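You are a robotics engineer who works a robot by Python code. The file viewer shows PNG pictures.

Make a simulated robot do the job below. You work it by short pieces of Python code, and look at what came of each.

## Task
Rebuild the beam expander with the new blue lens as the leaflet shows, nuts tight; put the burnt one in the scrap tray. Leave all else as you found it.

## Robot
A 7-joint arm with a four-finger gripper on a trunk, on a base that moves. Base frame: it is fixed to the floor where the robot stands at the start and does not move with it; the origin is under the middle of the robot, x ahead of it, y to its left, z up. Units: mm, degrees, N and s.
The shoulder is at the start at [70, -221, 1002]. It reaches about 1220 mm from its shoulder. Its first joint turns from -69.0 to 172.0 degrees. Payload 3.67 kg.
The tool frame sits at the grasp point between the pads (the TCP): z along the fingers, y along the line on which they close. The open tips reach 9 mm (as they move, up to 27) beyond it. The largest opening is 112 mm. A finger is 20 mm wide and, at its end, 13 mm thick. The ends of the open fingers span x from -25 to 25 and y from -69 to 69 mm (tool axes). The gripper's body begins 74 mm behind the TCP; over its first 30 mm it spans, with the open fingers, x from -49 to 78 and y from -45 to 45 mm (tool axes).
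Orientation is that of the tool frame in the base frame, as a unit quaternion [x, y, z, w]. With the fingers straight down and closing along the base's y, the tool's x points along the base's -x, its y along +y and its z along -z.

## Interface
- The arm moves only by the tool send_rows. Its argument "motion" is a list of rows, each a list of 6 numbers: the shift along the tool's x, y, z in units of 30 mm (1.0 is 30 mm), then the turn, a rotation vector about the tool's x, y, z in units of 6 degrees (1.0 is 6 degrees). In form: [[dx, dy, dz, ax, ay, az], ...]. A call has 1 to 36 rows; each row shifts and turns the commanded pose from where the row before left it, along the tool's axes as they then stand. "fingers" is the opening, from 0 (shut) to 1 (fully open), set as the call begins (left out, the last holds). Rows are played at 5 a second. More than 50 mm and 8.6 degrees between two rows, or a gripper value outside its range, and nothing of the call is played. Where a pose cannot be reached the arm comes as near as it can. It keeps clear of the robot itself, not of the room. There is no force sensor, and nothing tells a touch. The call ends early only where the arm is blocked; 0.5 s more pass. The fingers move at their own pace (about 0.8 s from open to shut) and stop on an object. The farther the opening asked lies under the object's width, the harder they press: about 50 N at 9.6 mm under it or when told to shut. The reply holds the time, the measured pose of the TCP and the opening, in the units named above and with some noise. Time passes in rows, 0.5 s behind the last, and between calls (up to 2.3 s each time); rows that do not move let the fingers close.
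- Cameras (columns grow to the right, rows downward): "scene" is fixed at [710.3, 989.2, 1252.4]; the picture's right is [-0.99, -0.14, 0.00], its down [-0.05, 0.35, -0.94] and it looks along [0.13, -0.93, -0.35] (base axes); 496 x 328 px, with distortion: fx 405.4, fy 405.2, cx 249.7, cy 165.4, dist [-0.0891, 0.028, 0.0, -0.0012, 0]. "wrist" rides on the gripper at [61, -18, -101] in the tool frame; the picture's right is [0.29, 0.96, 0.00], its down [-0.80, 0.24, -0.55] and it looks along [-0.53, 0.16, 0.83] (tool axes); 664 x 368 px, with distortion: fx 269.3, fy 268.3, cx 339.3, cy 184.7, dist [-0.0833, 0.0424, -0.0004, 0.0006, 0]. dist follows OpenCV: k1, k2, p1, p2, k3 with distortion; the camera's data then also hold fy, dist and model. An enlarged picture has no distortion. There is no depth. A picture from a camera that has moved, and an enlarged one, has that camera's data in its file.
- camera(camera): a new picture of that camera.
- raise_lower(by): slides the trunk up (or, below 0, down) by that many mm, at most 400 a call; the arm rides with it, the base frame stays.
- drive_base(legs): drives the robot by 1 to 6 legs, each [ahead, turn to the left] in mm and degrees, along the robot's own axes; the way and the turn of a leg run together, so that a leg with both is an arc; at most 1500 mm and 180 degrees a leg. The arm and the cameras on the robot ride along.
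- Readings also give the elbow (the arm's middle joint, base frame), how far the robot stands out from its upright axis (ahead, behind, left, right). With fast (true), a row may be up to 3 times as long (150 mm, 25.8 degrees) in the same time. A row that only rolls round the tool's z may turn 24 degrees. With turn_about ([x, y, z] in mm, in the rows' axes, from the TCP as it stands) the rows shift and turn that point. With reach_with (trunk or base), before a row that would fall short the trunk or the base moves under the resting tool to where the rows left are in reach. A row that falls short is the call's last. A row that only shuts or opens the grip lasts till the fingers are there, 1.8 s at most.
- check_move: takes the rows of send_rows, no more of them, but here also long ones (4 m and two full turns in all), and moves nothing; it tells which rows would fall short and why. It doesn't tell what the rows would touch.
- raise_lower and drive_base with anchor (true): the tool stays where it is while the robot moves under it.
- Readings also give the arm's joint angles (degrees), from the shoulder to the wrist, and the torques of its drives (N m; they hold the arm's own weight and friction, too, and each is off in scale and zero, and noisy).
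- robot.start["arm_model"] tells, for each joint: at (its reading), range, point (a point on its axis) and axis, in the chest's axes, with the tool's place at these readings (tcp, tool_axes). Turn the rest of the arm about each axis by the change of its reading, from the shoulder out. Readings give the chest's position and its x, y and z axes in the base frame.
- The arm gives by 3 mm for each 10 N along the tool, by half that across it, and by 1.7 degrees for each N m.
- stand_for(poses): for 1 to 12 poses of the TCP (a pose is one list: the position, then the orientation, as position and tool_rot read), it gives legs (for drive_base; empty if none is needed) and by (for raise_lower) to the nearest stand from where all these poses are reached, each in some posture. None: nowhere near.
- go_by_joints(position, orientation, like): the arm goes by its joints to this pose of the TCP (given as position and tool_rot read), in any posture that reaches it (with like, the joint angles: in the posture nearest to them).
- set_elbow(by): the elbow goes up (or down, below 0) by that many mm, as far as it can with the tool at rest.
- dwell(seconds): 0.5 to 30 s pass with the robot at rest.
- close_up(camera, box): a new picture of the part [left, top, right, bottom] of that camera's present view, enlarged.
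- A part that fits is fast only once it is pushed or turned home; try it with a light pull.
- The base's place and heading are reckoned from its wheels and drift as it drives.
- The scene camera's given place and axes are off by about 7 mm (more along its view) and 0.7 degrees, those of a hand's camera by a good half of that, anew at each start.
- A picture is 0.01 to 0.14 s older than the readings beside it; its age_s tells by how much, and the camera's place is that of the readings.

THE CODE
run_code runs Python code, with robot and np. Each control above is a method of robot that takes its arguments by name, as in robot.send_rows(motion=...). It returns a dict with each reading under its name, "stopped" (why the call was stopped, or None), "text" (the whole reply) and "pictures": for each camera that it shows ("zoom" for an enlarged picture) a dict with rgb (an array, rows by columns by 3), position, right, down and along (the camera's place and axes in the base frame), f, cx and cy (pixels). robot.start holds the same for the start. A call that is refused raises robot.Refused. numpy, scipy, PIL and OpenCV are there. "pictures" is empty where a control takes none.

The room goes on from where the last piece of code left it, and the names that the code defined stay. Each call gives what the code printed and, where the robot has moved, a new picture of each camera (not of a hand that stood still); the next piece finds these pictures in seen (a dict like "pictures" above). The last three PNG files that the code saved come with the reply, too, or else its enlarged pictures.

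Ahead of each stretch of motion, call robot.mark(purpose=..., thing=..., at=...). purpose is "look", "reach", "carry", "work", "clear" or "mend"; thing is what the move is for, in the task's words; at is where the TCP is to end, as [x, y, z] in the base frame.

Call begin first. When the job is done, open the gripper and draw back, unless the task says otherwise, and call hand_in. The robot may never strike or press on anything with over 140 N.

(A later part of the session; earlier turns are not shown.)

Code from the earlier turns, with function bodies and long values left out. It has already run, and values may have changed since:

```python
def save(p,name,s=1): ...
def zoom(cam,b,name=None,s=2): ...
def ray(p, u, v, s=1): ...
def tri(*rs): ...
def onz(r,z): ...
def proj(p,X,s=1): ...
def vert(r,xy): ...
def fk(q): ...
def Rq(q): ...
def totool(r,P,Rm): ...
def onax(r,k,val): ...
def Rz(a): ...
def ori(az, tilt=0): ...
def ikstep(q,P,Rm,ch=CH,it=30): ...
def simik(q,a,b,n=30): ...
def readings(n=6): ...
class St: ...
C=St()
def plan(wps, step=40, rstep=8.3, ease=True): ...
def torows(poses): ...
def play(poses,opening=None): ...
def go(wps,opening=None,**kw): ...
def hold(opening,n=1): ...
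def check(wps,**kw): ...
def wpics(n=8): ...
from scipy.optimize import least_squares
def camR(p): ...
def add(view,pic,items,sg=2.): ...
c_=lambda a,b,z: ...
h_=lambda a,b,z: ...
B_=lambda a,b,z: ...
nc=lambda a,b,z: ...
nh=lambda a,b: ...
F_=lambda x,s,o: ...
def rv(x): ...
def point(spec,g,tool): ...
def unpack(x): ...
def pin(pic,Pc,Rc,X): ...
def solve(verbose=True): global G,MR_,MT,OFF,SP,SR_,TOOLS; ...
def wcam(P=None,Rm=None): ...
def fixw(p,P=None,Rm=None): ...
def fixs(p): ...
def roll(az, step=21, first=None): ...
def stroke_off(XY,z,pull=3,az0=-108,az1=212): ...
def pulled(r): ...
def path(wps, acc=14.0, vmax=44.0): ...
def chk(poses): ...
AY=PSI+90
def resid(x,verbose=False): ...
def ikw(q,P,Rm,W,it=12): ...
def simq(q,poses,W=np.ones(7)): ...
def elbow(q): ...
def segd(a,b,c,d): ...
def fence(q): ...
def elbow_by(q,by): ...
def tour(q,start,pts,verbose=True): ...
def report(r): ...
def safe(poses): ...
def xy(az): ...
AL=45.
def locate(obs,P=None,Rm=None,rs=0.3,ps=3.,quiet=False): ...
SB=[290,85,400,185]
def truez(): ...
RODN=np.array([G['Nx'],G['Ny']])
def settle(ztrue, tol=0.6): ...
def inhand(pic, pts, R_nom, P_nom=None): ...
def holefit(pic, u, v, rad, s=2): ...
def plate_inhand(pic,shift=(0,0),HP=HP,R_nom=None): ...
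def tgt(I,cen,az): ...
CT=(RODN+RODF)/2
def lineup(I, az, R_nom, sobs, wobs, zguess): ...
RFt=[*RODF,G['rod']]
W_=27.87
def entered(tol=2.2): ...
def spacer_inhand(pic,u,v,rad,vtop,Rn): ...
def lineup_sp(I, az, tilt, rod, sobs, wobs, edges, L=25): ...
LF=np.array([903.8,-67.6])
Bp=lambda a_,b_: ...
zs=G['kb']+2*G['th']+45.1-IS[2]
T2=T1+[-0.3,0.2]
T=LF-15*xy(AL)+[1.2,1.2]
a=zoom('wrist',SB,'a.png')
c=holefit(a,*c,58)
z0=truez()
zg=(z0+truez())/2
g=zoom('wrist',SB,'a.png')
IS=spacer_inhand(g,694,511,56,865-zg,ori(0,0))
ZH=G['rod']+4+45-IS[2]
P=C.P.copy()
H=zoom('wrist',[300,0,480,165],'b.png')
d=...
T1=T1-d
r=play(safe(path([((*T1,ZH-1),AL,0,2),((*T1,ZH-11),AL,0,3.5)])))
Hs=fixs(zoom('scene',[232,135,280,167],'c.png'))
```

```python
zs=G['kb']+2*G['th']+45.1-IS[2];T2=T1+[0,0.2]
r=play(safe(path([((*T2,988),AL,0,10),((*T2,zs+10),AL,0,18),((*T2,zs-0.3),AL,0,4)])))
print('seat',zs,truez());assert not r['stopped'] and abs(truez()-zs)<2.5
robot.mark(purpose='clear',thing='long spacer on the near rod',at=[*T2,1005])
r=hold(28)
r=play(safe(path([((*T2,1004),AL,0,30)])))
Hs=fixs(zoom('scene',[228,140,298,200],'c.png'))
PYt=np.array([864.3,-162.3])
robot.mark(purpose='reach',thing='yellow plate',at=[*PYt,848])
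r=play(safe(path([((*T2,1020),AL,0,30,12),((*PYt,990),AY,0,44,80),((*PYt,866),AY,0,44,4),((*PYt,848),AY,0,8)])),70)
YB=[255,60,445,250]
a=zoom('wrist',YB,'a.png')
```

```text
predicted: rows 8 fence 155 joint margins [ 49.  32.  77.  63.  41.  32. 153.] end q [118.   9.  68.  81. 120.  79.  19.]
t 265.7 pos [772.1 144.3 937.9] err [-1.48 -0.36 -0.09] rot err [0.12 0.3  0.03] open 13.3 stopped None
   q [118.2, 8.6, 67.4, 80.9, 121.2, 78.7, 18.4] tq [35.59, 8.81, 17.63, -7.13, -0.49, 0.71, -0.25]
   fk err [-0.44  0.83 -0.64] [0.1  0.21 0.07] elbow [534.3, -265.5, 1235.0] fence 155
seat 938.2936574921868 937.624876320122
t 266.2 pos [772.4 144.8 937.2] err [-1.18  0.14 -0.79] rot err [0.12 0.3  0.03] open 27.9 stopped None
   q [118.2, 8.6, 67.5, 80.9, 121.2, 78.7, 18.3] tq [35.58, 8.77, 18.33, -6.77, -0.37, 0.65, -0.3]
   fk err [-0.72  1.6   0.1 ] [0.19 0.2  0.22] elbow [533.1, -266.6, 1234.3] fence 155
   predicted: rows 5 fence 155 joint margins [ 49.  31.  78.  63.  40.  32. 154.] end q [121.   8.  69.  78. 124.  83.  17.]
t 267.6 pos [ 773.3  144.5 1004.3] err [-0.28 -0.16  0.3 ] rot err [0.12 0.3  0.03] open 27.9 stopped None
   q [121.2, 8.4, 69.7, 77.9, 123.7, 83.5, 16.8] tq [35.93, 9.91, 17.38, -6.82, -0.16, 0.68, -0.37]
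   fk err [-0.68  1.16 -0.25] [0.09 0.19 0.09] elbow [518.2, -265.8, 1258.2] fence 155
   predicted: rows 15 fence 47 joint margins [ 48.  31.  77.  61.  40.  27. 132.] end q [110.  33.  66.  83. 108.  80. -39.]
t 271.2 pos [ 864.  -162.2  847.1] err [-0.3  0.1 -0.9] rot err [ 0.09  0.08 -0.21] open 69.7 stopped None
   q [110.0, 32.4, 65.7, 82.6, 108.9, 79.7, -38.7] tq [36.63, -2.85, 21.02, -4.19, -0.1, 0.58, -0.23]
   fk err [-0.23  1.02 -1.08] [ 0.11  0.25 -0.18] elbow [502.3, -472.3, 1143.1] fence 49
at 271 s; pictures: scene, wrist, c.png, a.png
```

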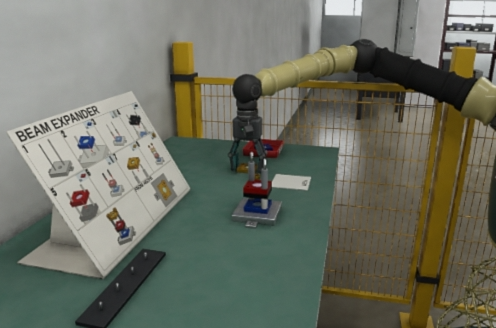

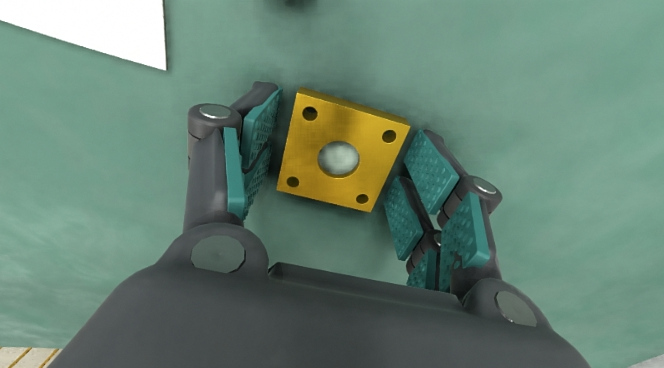

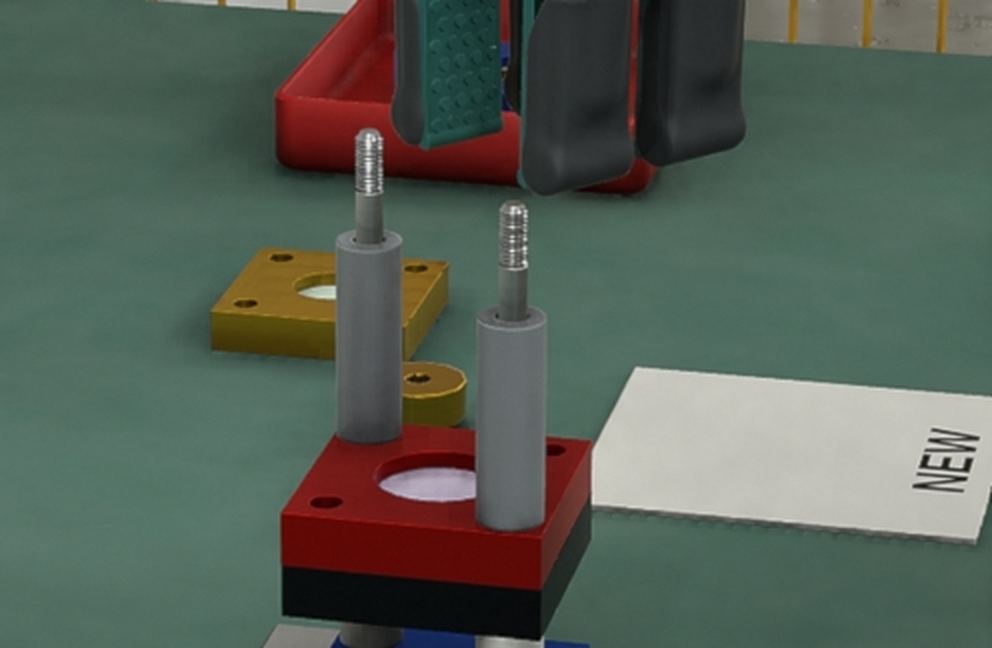

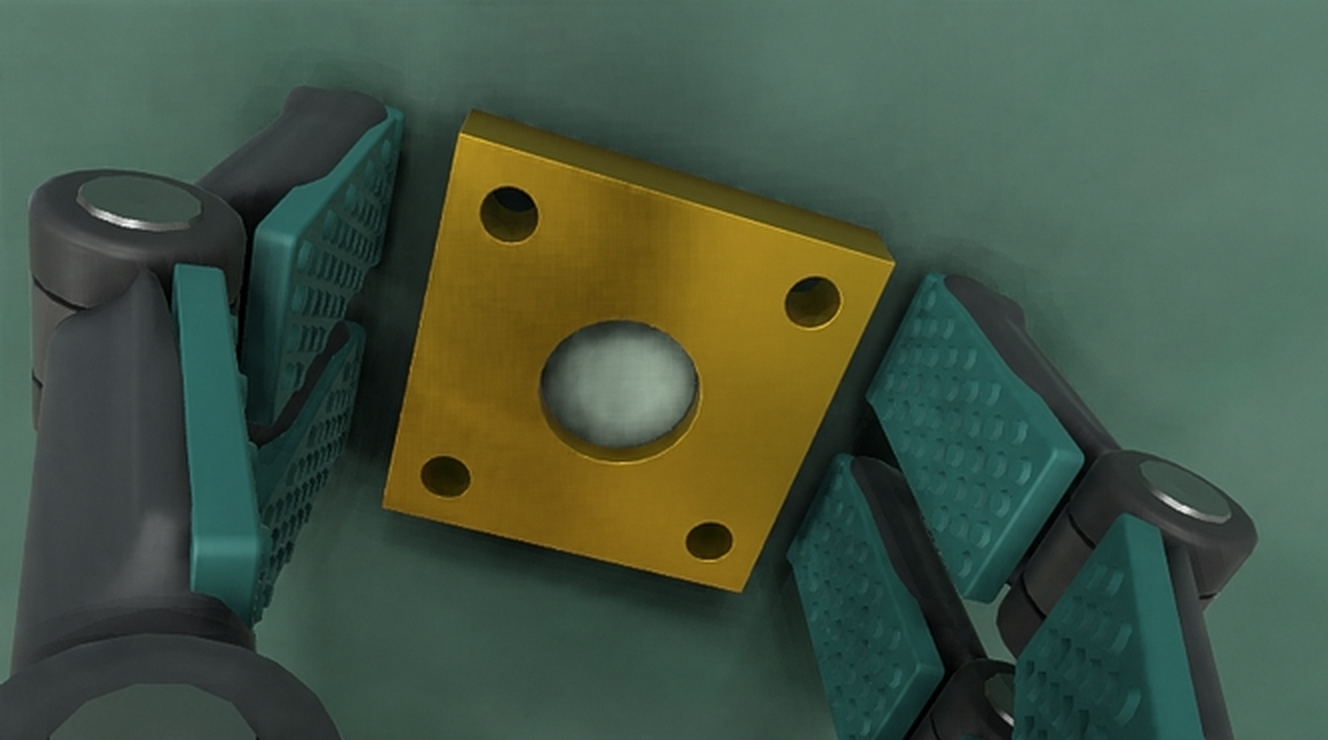

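```python
r=hold(46)
assert 54<r['opening']<58
g=zoom('wrist',YB,'a.png')
HY={(1,1):(510,213,28.5),(1,-1):(813,303,26.5),(-1,1):(444,475,22),(-1,-1):(708,542,21.5)}
def inhand(pic,pts,R_nom,P_nom=None):
    Pc=R_nom@MT;Rc=R_nom@MR_
    def f(x): return np.r_[np.concatenate([(pin(pic,Pc,Rc,x[:3]+rv(x[3:])@np.array(p,float))-[u,v])/1.5 for p,u,v in pts]),x[3:]/[0.5,1.0,0.7]]
    o=least_squares(f,np.r_[0,0,-15,0,0,0.]);print('in hand',o.x,'res',(o.fun[:-3]*1.5).round(1));return o.x
IY=plate_inhand(g,(0,0),HY,ori(0,0))
assert abs(IY[0])<2 and abs(IY[2]+15.5)<2.5
TB=tgt(IY,CT,AY)+[0.4,-0.2];ZH=G['rod']+3.5+11.9-IY[2]
robot.mark(purpose='carry',thing='yellow plate: onto the rods',at=[*TB,968])
P=C.P.copy()
r=play(safe(path([((*P[:2],870),AY,0,20,5),((*P[:2],1022),AY,0,44,80),((*TB,1020),AY,0,44,14),((*TB,ZH),AY,0,8)])))
H=zoom('wrist',[275,20,425,150],'b.png');Hs=fixs(zoom('scene',[232,130,292,175],'c.png'))
```

```text
t 272.0 pos [ 864.4 -162.7  846.9] err [ 0.1 -0.4 -1.1] rot err [ 0.09  0.08 -0.21] open 56.0 stopped None
   q [110.0, 32.4, 65.7, 82.5, 108.9, 79.7, -38.8] tq [36.37, -3.61, 20.09, -4.15, -0.41, 0.46, -0.24]
   fk err [ 0.45  0.49 -0.8 ] [ 0.12  0.22 -0.18] elbow [502.3, -472.3, 1143.1] fence 49
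[array([508.2, 210.4]), array([812. , 299.5]), array([443.6, 473.2]), array([707.6, 538.8])]
in hand [ -0.8    0.17 -16.46  -0.07   0.04  -0.04] res [ 0.1  0.1  0.1 -0.1 -0.1  0.2 -0.1 -0.2]
   predicted: rows 15 fence 51 joint margins [ 51.  32.  73.  61.  44.  25. 131.] end q [117.   9.  73.  74. 119.  87. -23.]
t 275.5 pos [798.6 133.  996.5] err [-2.46 -0.55 -1.03] rot err [ 0.01  0.16 -0.21] open 56.0 stopped None
   q [117.0, 9.2, 73.6, 74.6, 119.0, 86.8, -22.9] tq [36.5, 7.94, 18.69, -6.79, -0.18, 0.61, -0.28]
   fk err [-1.7   0.45 -0.49] [ 0.1   0.23 -0.15] elbow [536.1, -268.9, 1227.3] fence 154
at 275 s; pictures: scene, wrist, a.png, b.png, c.png
```

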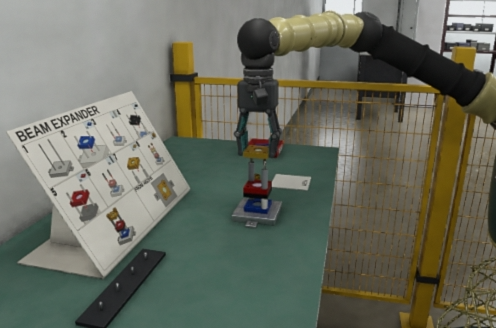

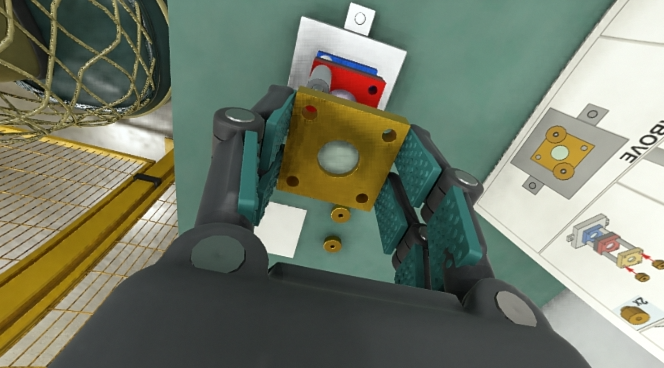

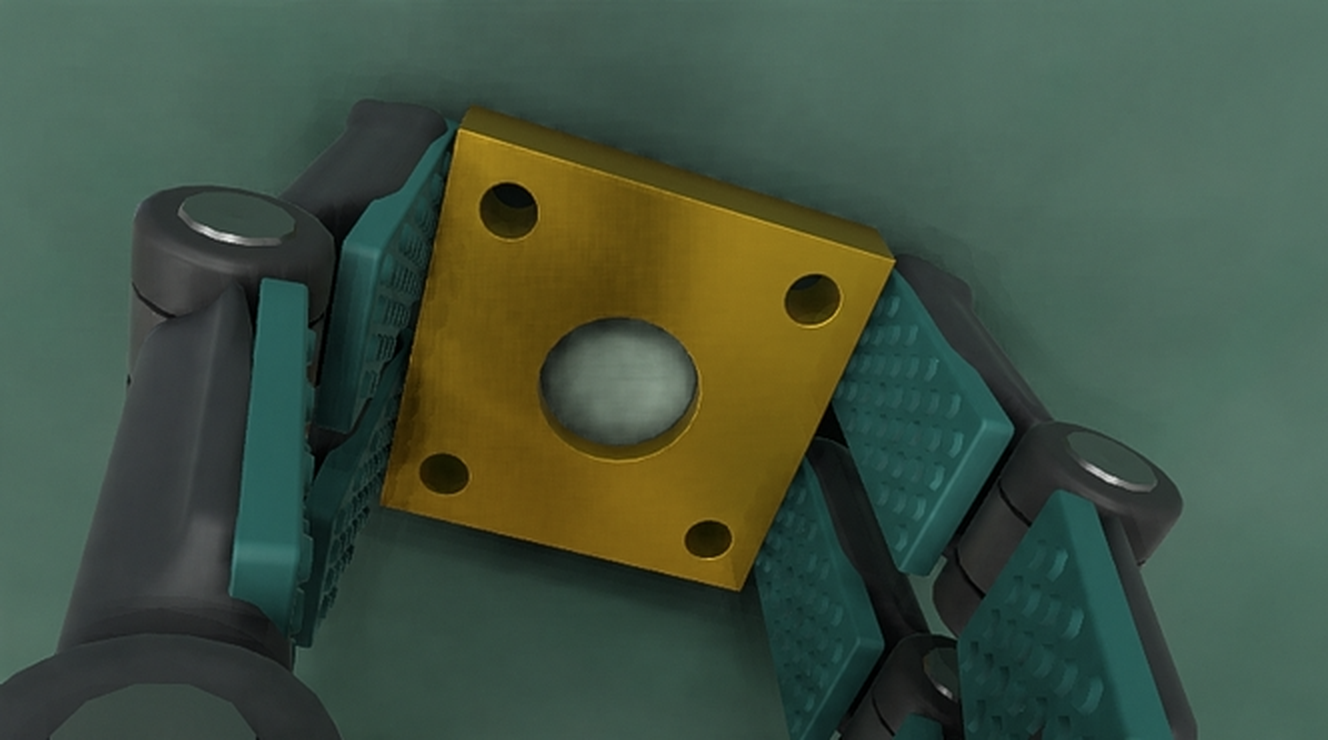

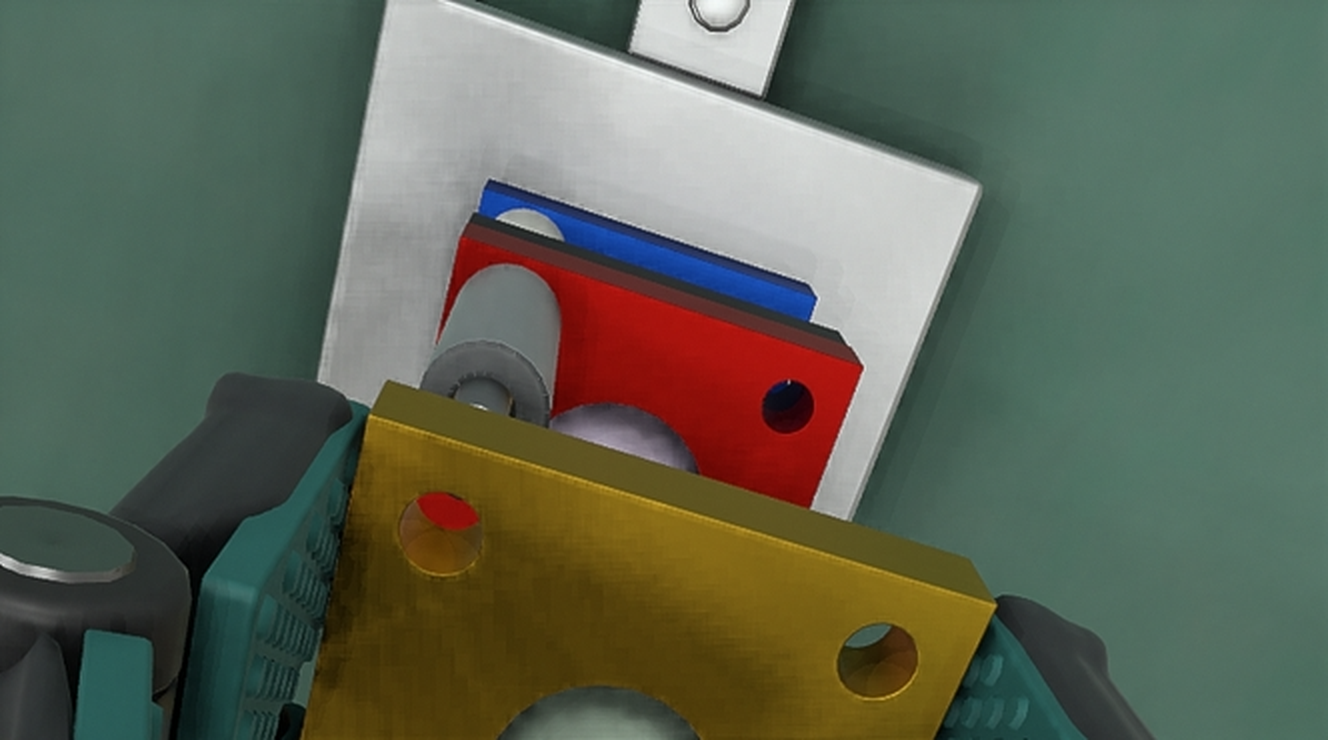

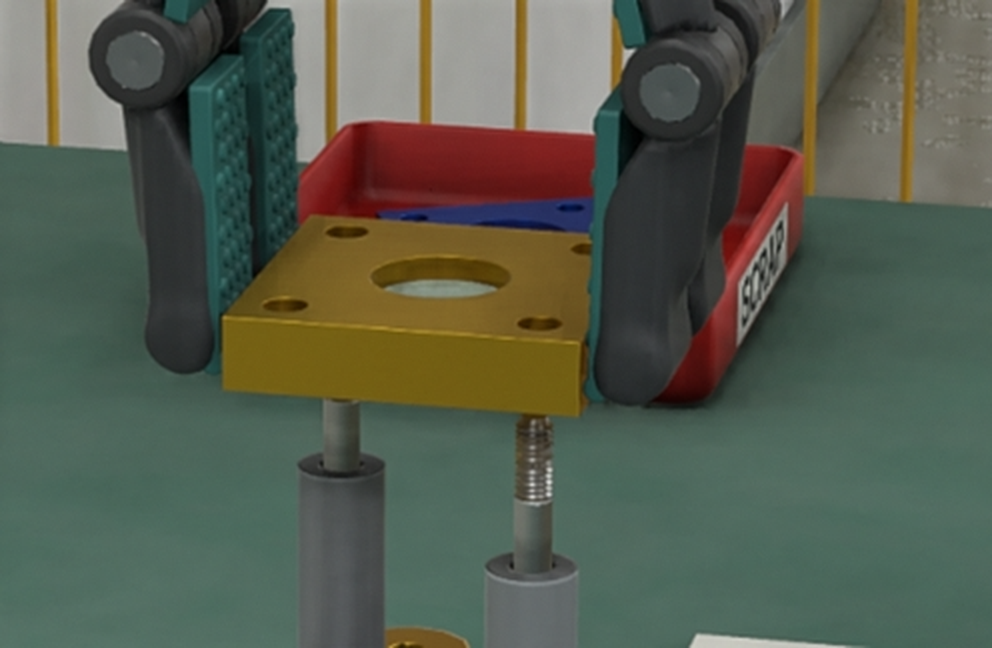

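```python
so=[(Hs,(W_,-W_,0),223,317),(Hs,(W_,W_,0),581,342),(Hs,(W_,-W_,-11.8),223,389),(Hs,(W_,W_,-11.8),580,416),(Hs,(20,-20,0),285,304),(Hs,(20,20,0),539,323),(Hs,(-20,-20,0),346,231)]
wo=[(H,Bp(1,1),982,186,3)]
x=lineup(IY,AY,ori(0,0),so,wo,980)
wo2=wo+[(H,point(c_(1,1,'rt'),G,None),863,367,4),(H,point(c_(-1,1,'rt'),G,None),461,237,4),(H,point(h_(1,1,'rt'),G,None),788,406,4)]
x2=lineup(IY,AY,ori(0,0),so,wo2,980)
x3=lineup(IY,AY,ori(0,0),so,wo2+[(H,np.r_[RODN,940.9],484,404,4)],980)
save(Hs,'hs.png',2) if False else None
```

```text
centre - wanted [-0.87 -0.47] top z 980.2678193757778 rot [ 0.   -0.    0.04] sd [0.15 0.78 0.27 0.18 0.24 0.15] res [-0.3 -0.6 -0.3 -0.2  0.2  0.3 -0.2 -0.   0.   0.4  0.7 -0.2 -0.   0.3 -0.1 -0.   0.  -0.   0.2]
centre - wanted [-0.87 -0.47] top z 980.2706203426446 rot [-0.01 -0.    0.04] sd [0.12 0.48 0.18 0.17 0.22 0.13] res [-0.3 -0.6 -0.3 -0.2  0.2  0.3 -0.2  0.   0.1  0.4  0.7 -0.2  0.   0.3 -0.1 -0.1  0.   0.1  0.  -0.3 -0.   0.3 -0.  -0.   0.1]
centre - wanted [-0.86 -0.6 ] top z 980.2289606492394 rot [0.01 0.04 0.05] sd [0.11 0.37 0.16 0.17 0.2  0.12] res [-0.2 -0.6 -0.3 -0.2  0.2  0.3 -0.2 -0.   0.1  0.4  0.7 -0.2  0.   0.3 -0.1 -0.1  0.1 -0.   0.1 -0.4  0.   0.2 -0.5  0.4  0.   0.2  0.2]
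at 275 s; pictures: none, as the robot has not moved
```

```python
d=x3[:2]-CT
T1=TB-d
print(T1)
robot.mark(purpose='carry',thing='yellow plate',at=[float(T1[0]),float(T1[1]),968.5])
ps=[(np.r_[T1,ZH-0.5],AY,0)]+path([(np.r_[T1,ZH-0.5],AY,0,3)])[:0]
ps+=[(np.r_[T1,z],AY,0) for z in [ZH-2,ZH-4.5,ZH-7.5,ZH-10.5,ZH-12]]
r=play(safe(ps))
print(entered())
Hs2=zoom('scene',[220,125,292,185],'hs2.png')
```

```text
[801.92 134.15]
   predicted: rows 6 fence 154 joint margins [ 53.  32.  73.  69.  45.  28. 149.] end q [116.   9.  73.  75. 118.  86. -23.]
t 276.9 pos [800.5 133.  984. ] err [-1.42 -1.15 -1.53] rot err [ 0.01  0.16 -0.05] open 56.0 stopped None
   q [116.3, 9.2, 73.3, 74.9, 118.5, 86.0, -22.7] tq [36.07, 8.19, 18.45, -6.52, -0.35, 0.54, -0.31]
   fk err [-0.85  0.43 -0.96] [ 0.17  0.25 -0.2 ] elbow [539.8, -269.0, 1222.4] fence 154
z above command -1.24
True
at 277 s; pictures: scene, wrist, hs2.png
```

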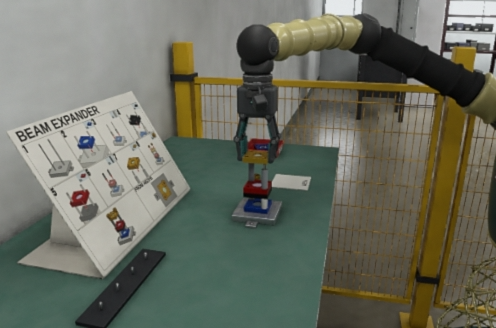

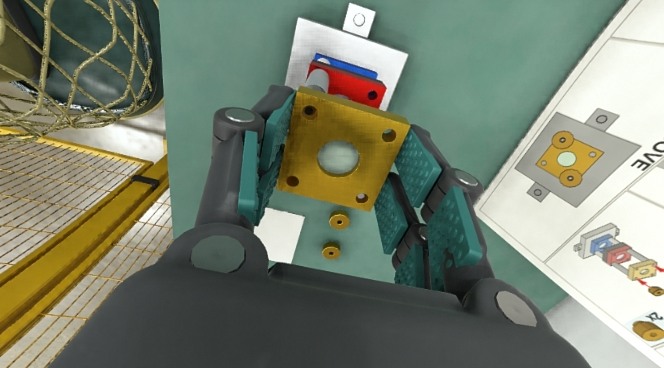

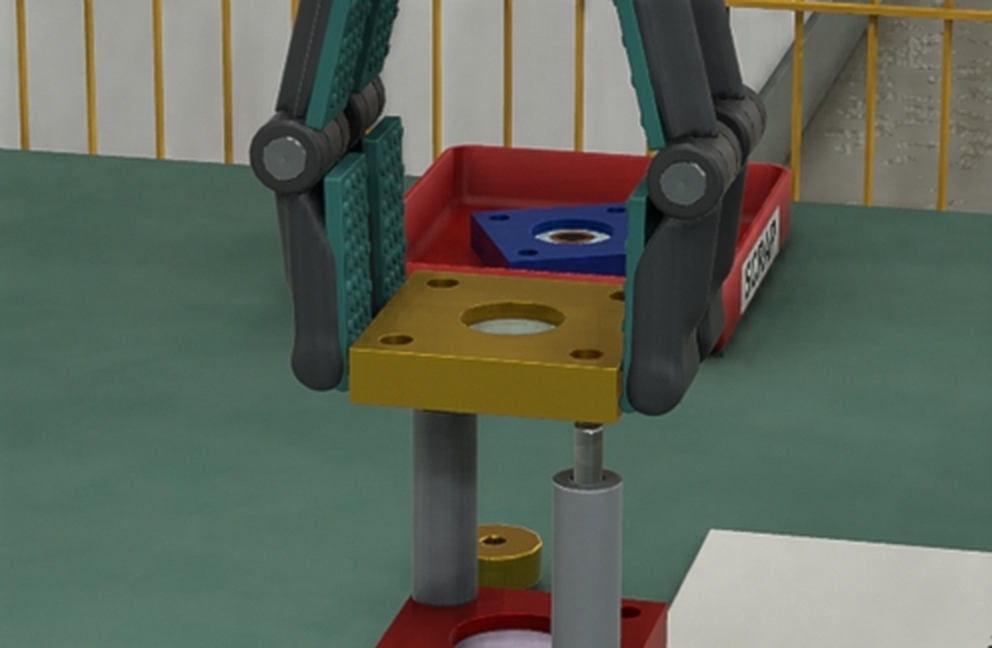

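```python
ps=[(np.r_[T1,z],AY,0) for z in [981,976,972.5,970.3,969.2]]
r=play(safe(ps))
print(entered())
Hs3=zoom('scene',[220,135,292,225],'hs3.png')
```

```text
predicted: rows 5 fence 154 joint margins [ 54.  32.  74.  68.  46.  29. 149.] end q [116.   9.  73.  76. 118.  85. -22.]
t 278.1 pos [800.6 133.  980.7] err [-1.32 -1.15 11.5 ] rot err [ 0.33  0.14 -0.21] open 56.0 stopped None
   q [116.0, 9.3, 73.2, 75.1, 118.2, 85.5, -22.7] tq [22.41, 3.71, 6.31, -2.19, -0.56, 0.6, -0.31]
   fk err [-1.32 -0.07 11.94] [ 0.36  0.01 -0.14] elbow [541.2, -274.2, 1219.5] fence 154
z above command 11.72
False
at 278 s; pictures: scene, wrist, hs3.png
```

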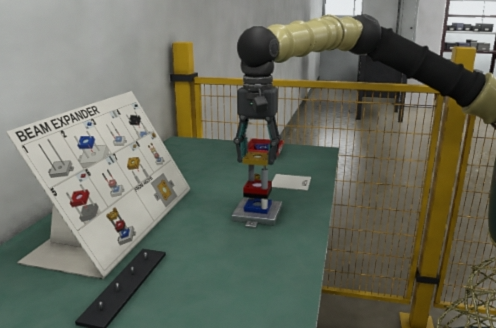

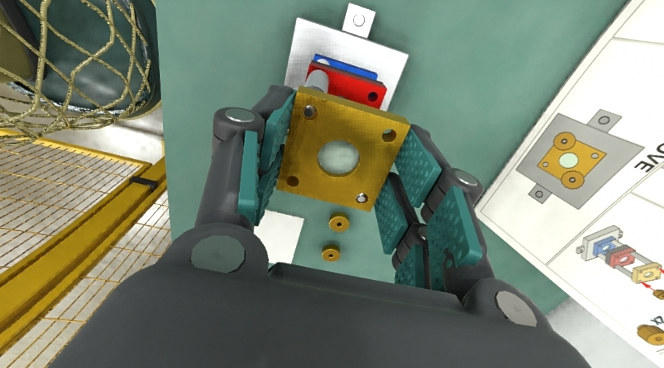

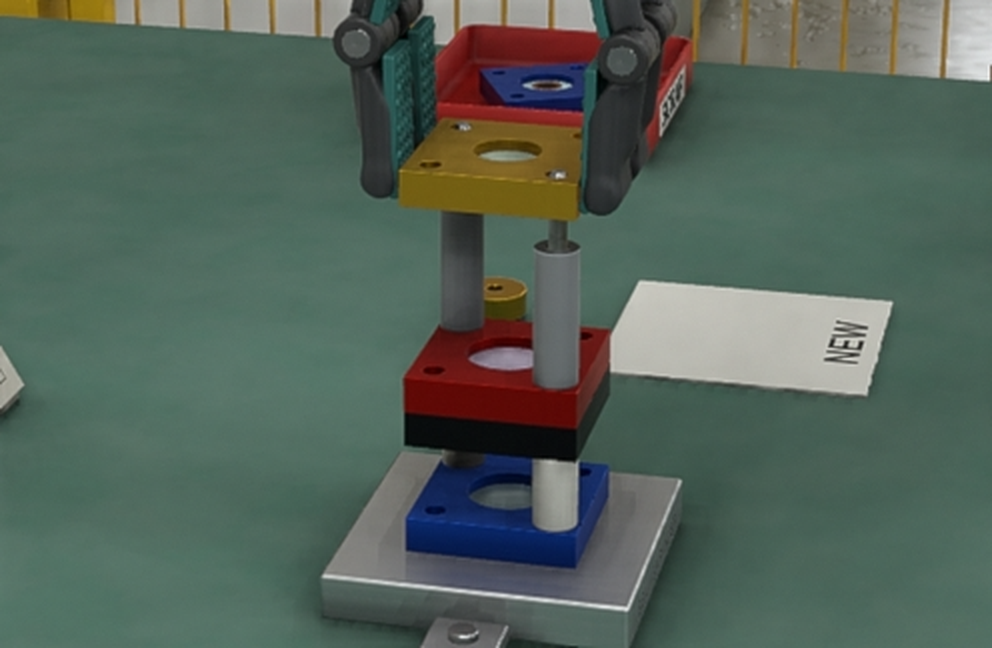

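```python
Ha=zoom('wrist',[280,85,340,135],'ha.png')
Hb=zoom('wrist',[335,175,390,220],'hb.png')
Hc=zoom('scene',[240,145,272,175],'hc.png')
```

```text
at 278 s; pictures: ha.png, hb.png, hc.png
```

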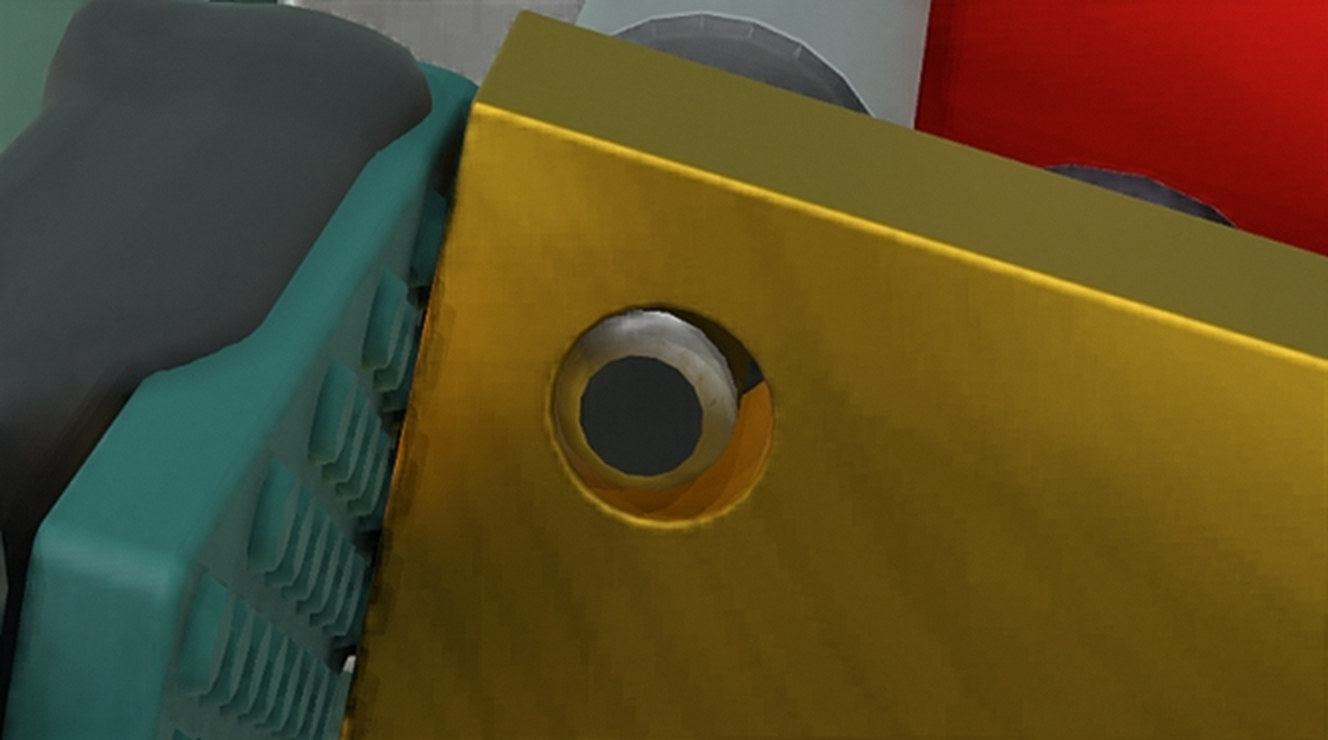

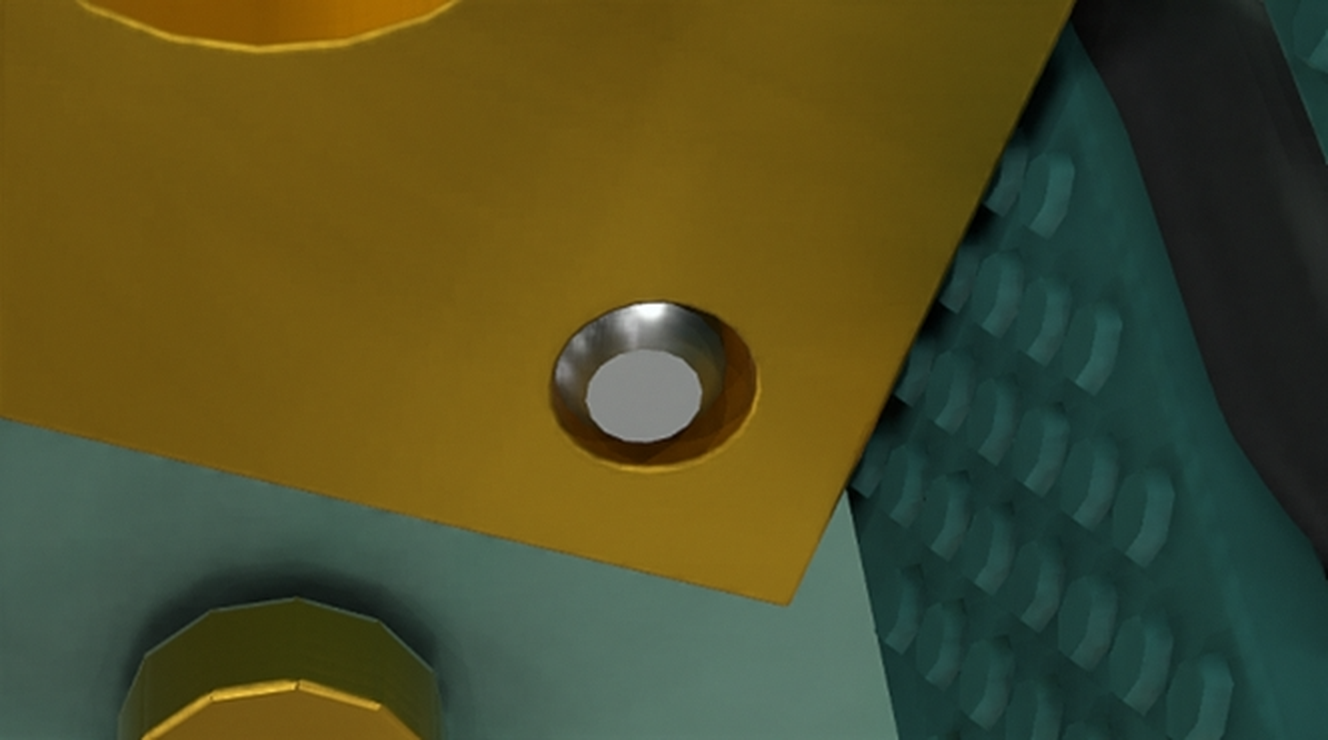

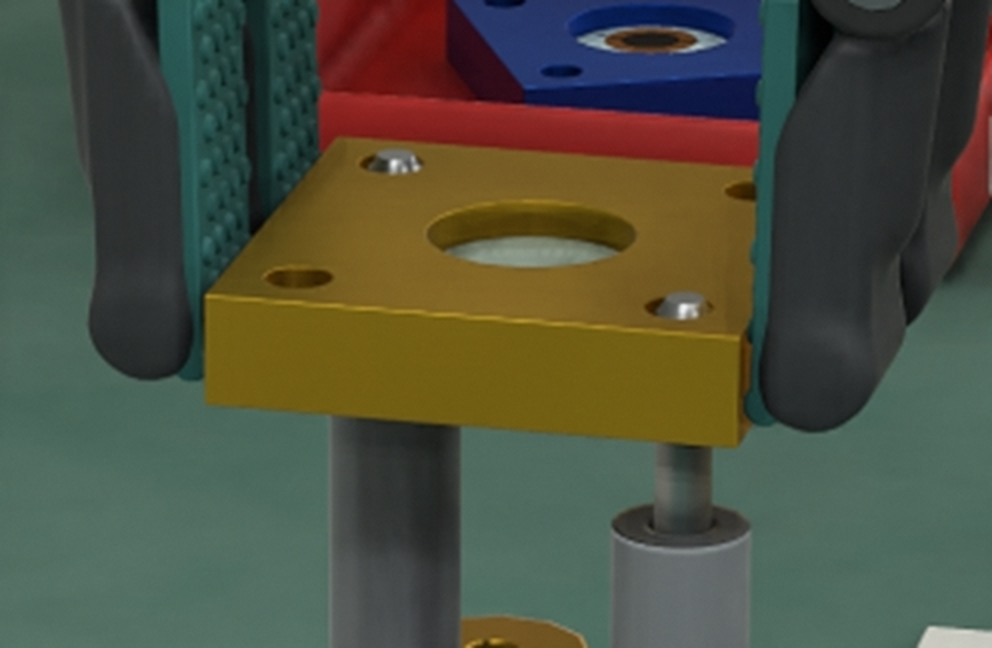

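```python
R0=ori(AY,0)
dd=(R0@np.array([0.25,-0.68,0]))[:2];print(dd)
T2=T1+dd
robot.mark(purpose='mend',thing='yellow plate',at=[float(T2[0]),float(T2[1]),977.0])
ps=[(np.r_[T1,976],AY,0),(np.r_[T1+dd*0.3,981],AY,0),(np.r_[T2,982.8],AY,0),(np.r_[T2,982.5],AY,0),(np.r_[T2,980.5],AY,0),(np.r_[T2,978],AY,0)]
r=play(safe(ps))
print(entered())
Ha=zoom('wrist',[280,85,340,135],'ha.png')
Hb=zoom('wrist',[335,175,390,220],'hb.png')
Hc=zoom('scene',[240,145,272,175],'hc.png')
```

```text
[-0.65  0.32]
   predicted: rows 6 fence 154 joint margins [ 54.  32.  74.  69.  46.  29. 149.] end q [116.   9.  73.  75. 118.  85. -23.]
t 279.5 pos [801.6 134.3 981.6] err [ 0.33 -0.18  3.6 ] rot err [ 0.26  0.23 -0.21] open 56.0 stopped None
   q [116.1, 9.2, 73.2, 75.1, 118.3, 85.7, -22.6] tq [33.7, 8.51, 15.76, -5.48, -0.4, 0.8, -0.3]
   fk err [-0.32  0.86  2.57] [ 0.16  0.18 -0.16] elbow [541.9, -268.0, 1221.6] fence 154
z above command 3.08
False
at 280 s; pictures: scene, wrist, ha.png, hb.png, hc.png
```

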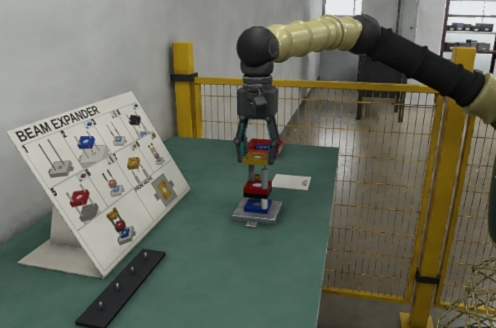

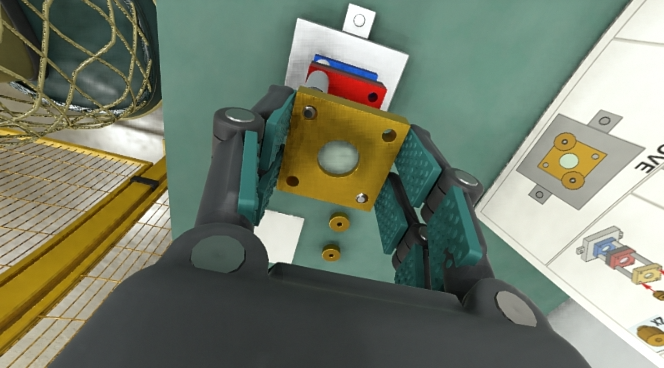

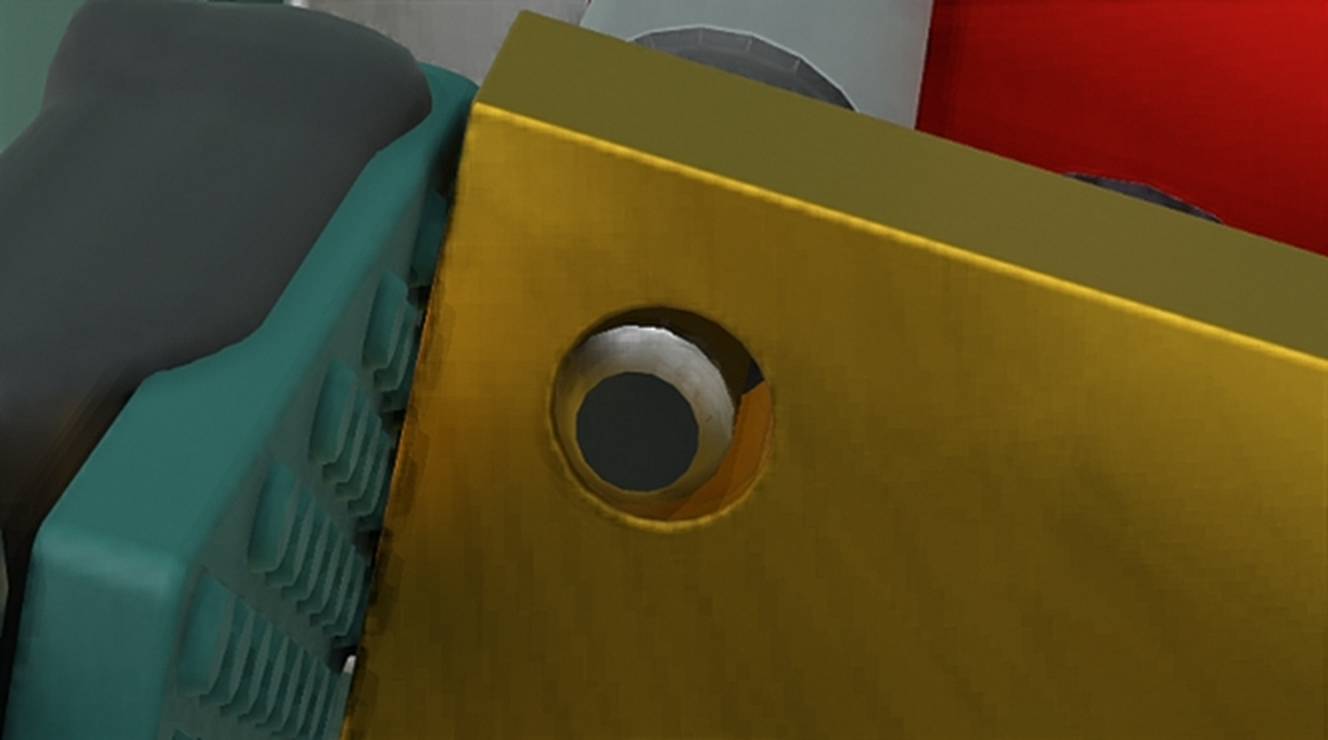

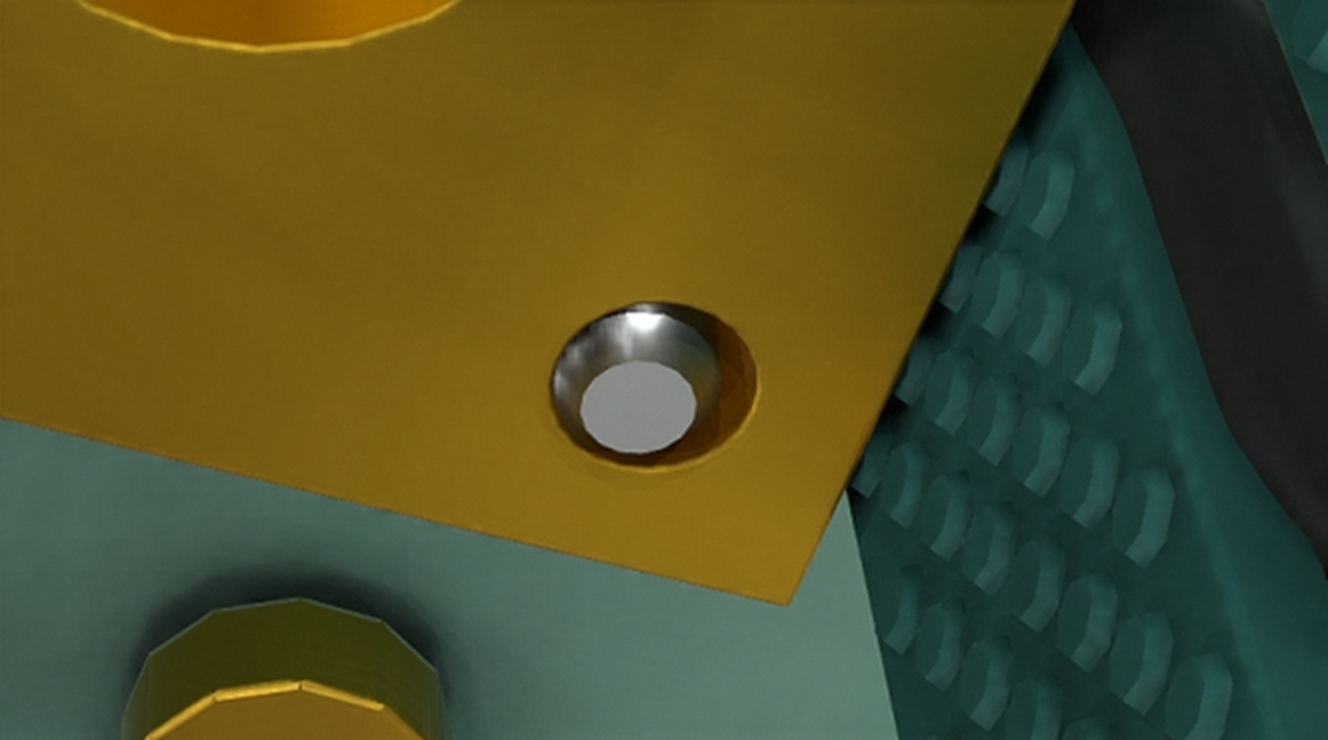

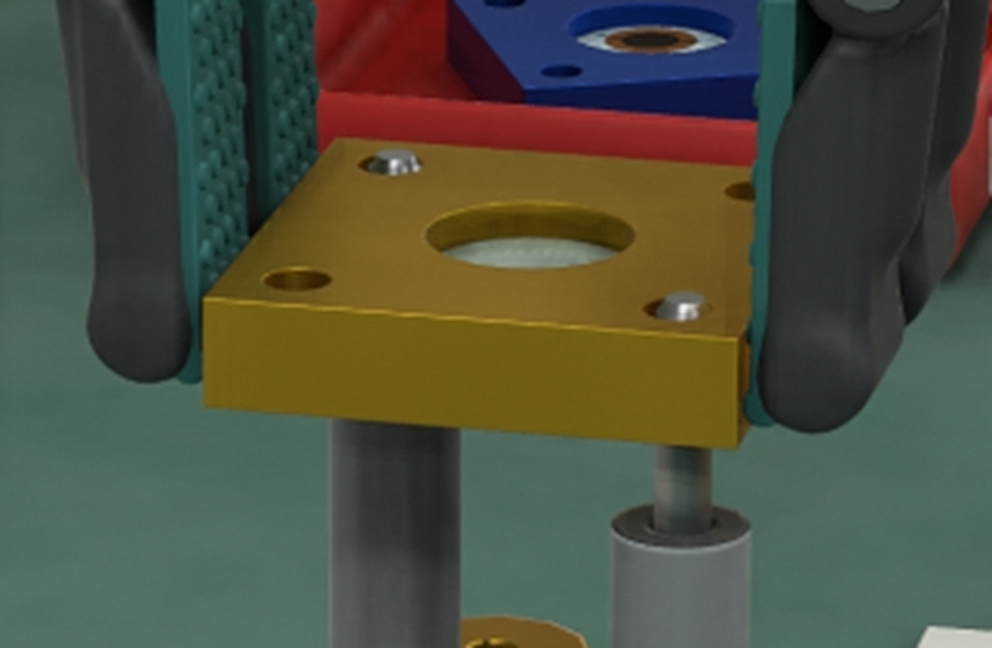

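```python
T3=T2+np.array([-1.1,-0.15])
ps=[(np.r_[T2+(T3-T2)*0.4,981.5],AY,0),(np.r_[T3,982.0],AY,0),(np.r_[T3,981.5],AY,0),(np.r_[T3,980.0],AY,0),(np.r_[T3,978],AY,0)]
r=play(safe(ps))
print(entered())
Ha=zoom('wrist',[280,85,340,135],'ha.png')
Hb=zoom('wrist',[335,175,390,220],'hb.png')
Hc=zoom('scene',[240,145,272,175],'hc.png')
```

```text
predicted: rows 5 fence 154 joint margins [ 54.  32.  74.  69.  46.  29. 149.] end q [116.   9.  73.  75. 118.  85. -23.]
t 280.8 pos [799.9 133.8 977.5] err [-0.27 -0.53 -0.5 ] rot err [ 0.09  0.24 -0.21] open 56.0 stopped None
   q [116.0, 9.3, 73.1, 75.3, 118.2, 85.5, -22.5] tq [37.05, 6.93, 18.65, -5.93, -0.27, 0.51, -0.29]
   fk err [ 1.06  0.35 -0.41] [ 0.17  0.19 -0.21] elbow [541.2, -269.5, 1219.3] fence 154
z above command -0.45
True
at 281 s; pictures: scene, wrist, ha.png, hb.png, hc.png
```

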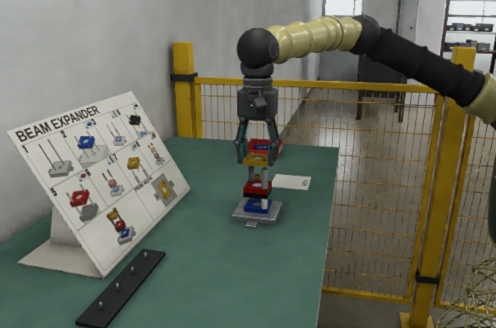

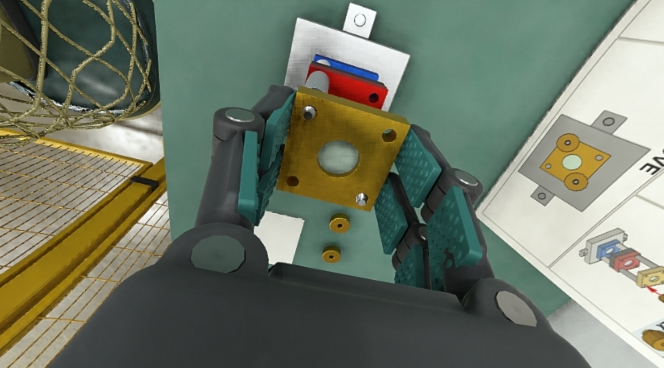

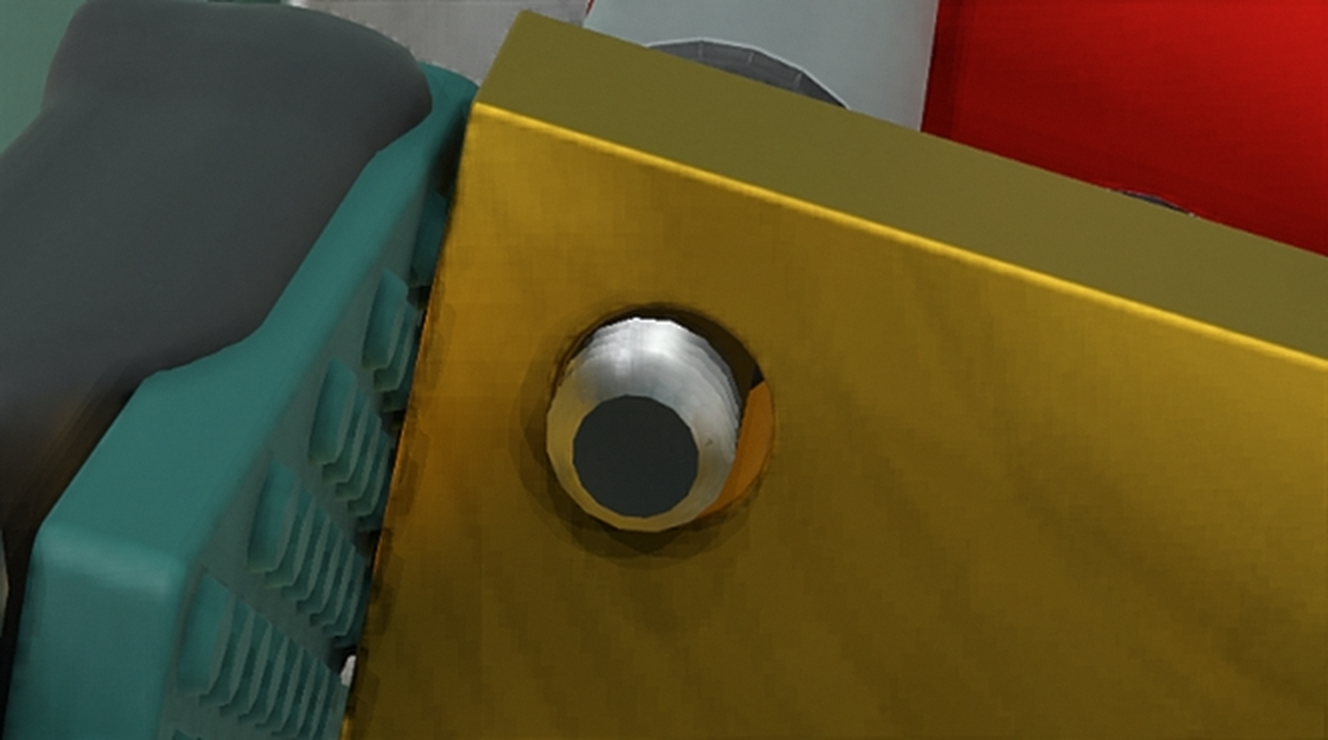

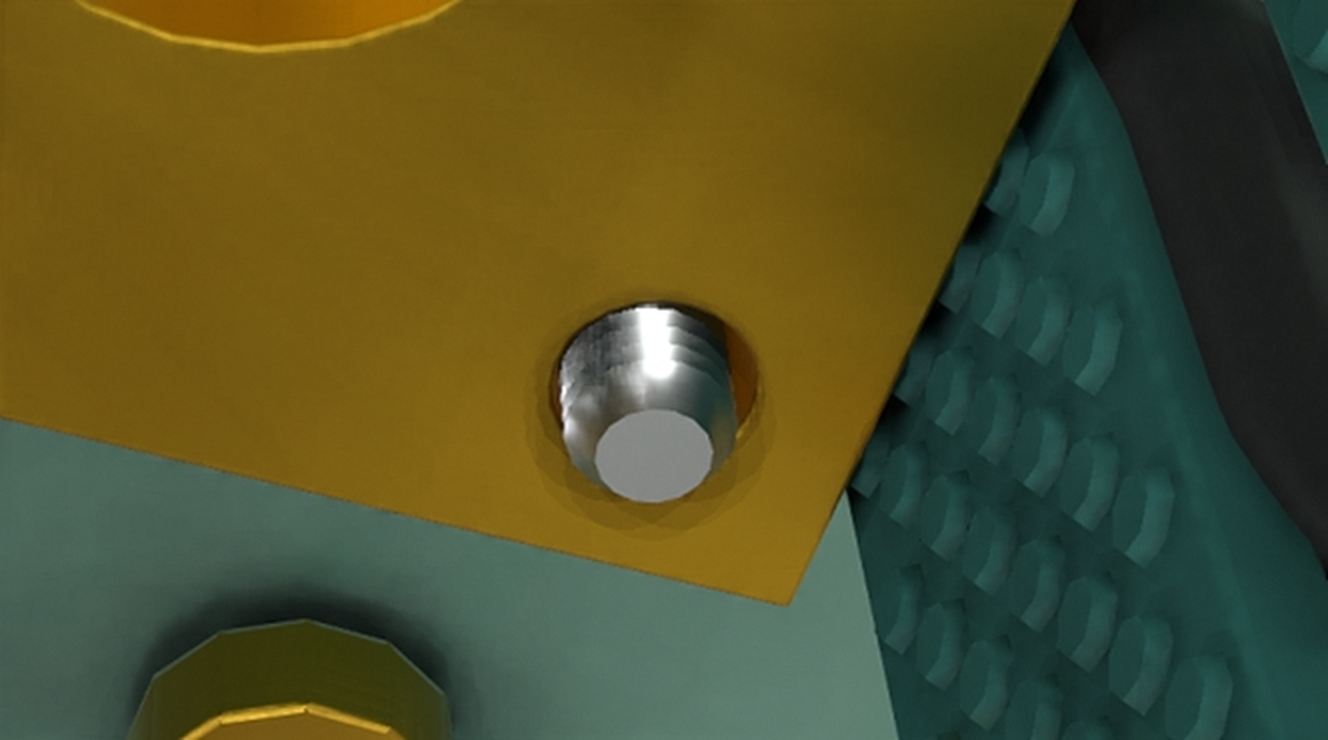

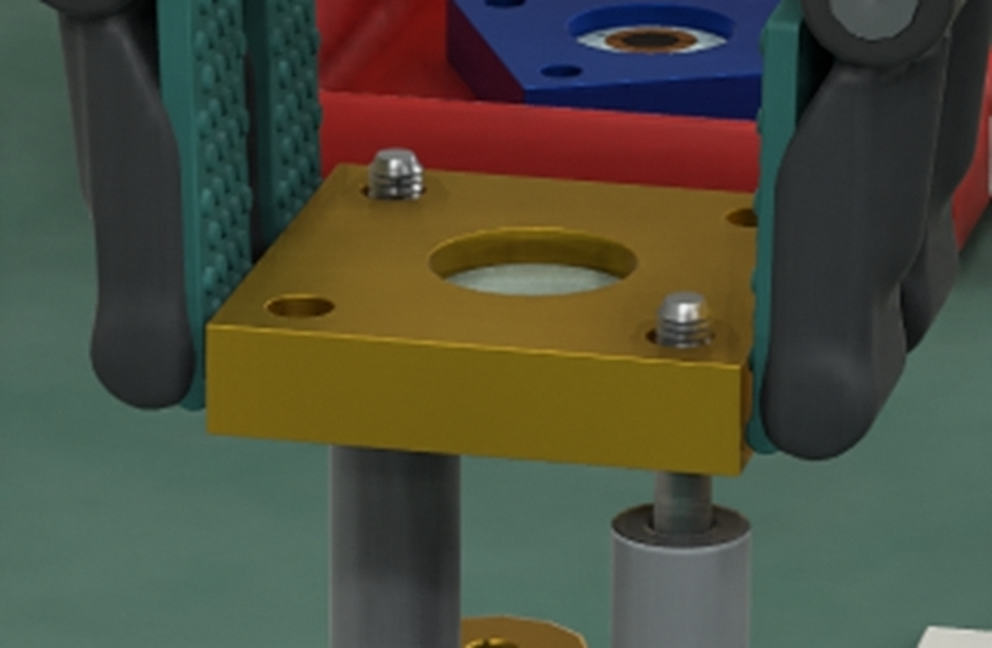

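```python
T4=T3+np.array([-0.3,0])
robot.mark(purpose='carry',thing='yellow plate',at=[float(T4[0]),float(T4[1]),969.0])
ps=[(np.r_[T4,z],AY,0) for z in [975.5,972.5,970,968.6]]
r=play(safe(ps))
print(entered())
Hc=zoom('scene',[240,145,272,175],'hc.png')
Hn=zoom('wrist',[295,205,385,275],'hn.png')
Hs3=zoom('scene',[220,135,292,225],'hs3.png')
```

```text
predicted: rows 4 fence 154 joint margins [ 54.  32.  74.  68.  46.  30. 150.] end q [116.   9.  73.  76. 118.  85. -22.]
t 281.7 pos [800.  134.1 968.8] err [ 0.13 -0.23  0.2 ] rot err [ 0.09  0.24 -0.05] open 56.0 stopped None
   q [115.6, 9.4, 72.9, 75.9, 117.9, 84.9, -22.1] tq [35.97, 5.12, 19.45, -5.48, 0.24, 0.67, -0.21]
   fk err [-0.01  0.85  0.21] [ 0.2   0.25 -0.23] elbow [541.8, -274.9, 1217.2] fence 154
z above command 0.21
True
at 282 s; pictures: scene, wrist, hc.png, hn.png, hs3.png
```

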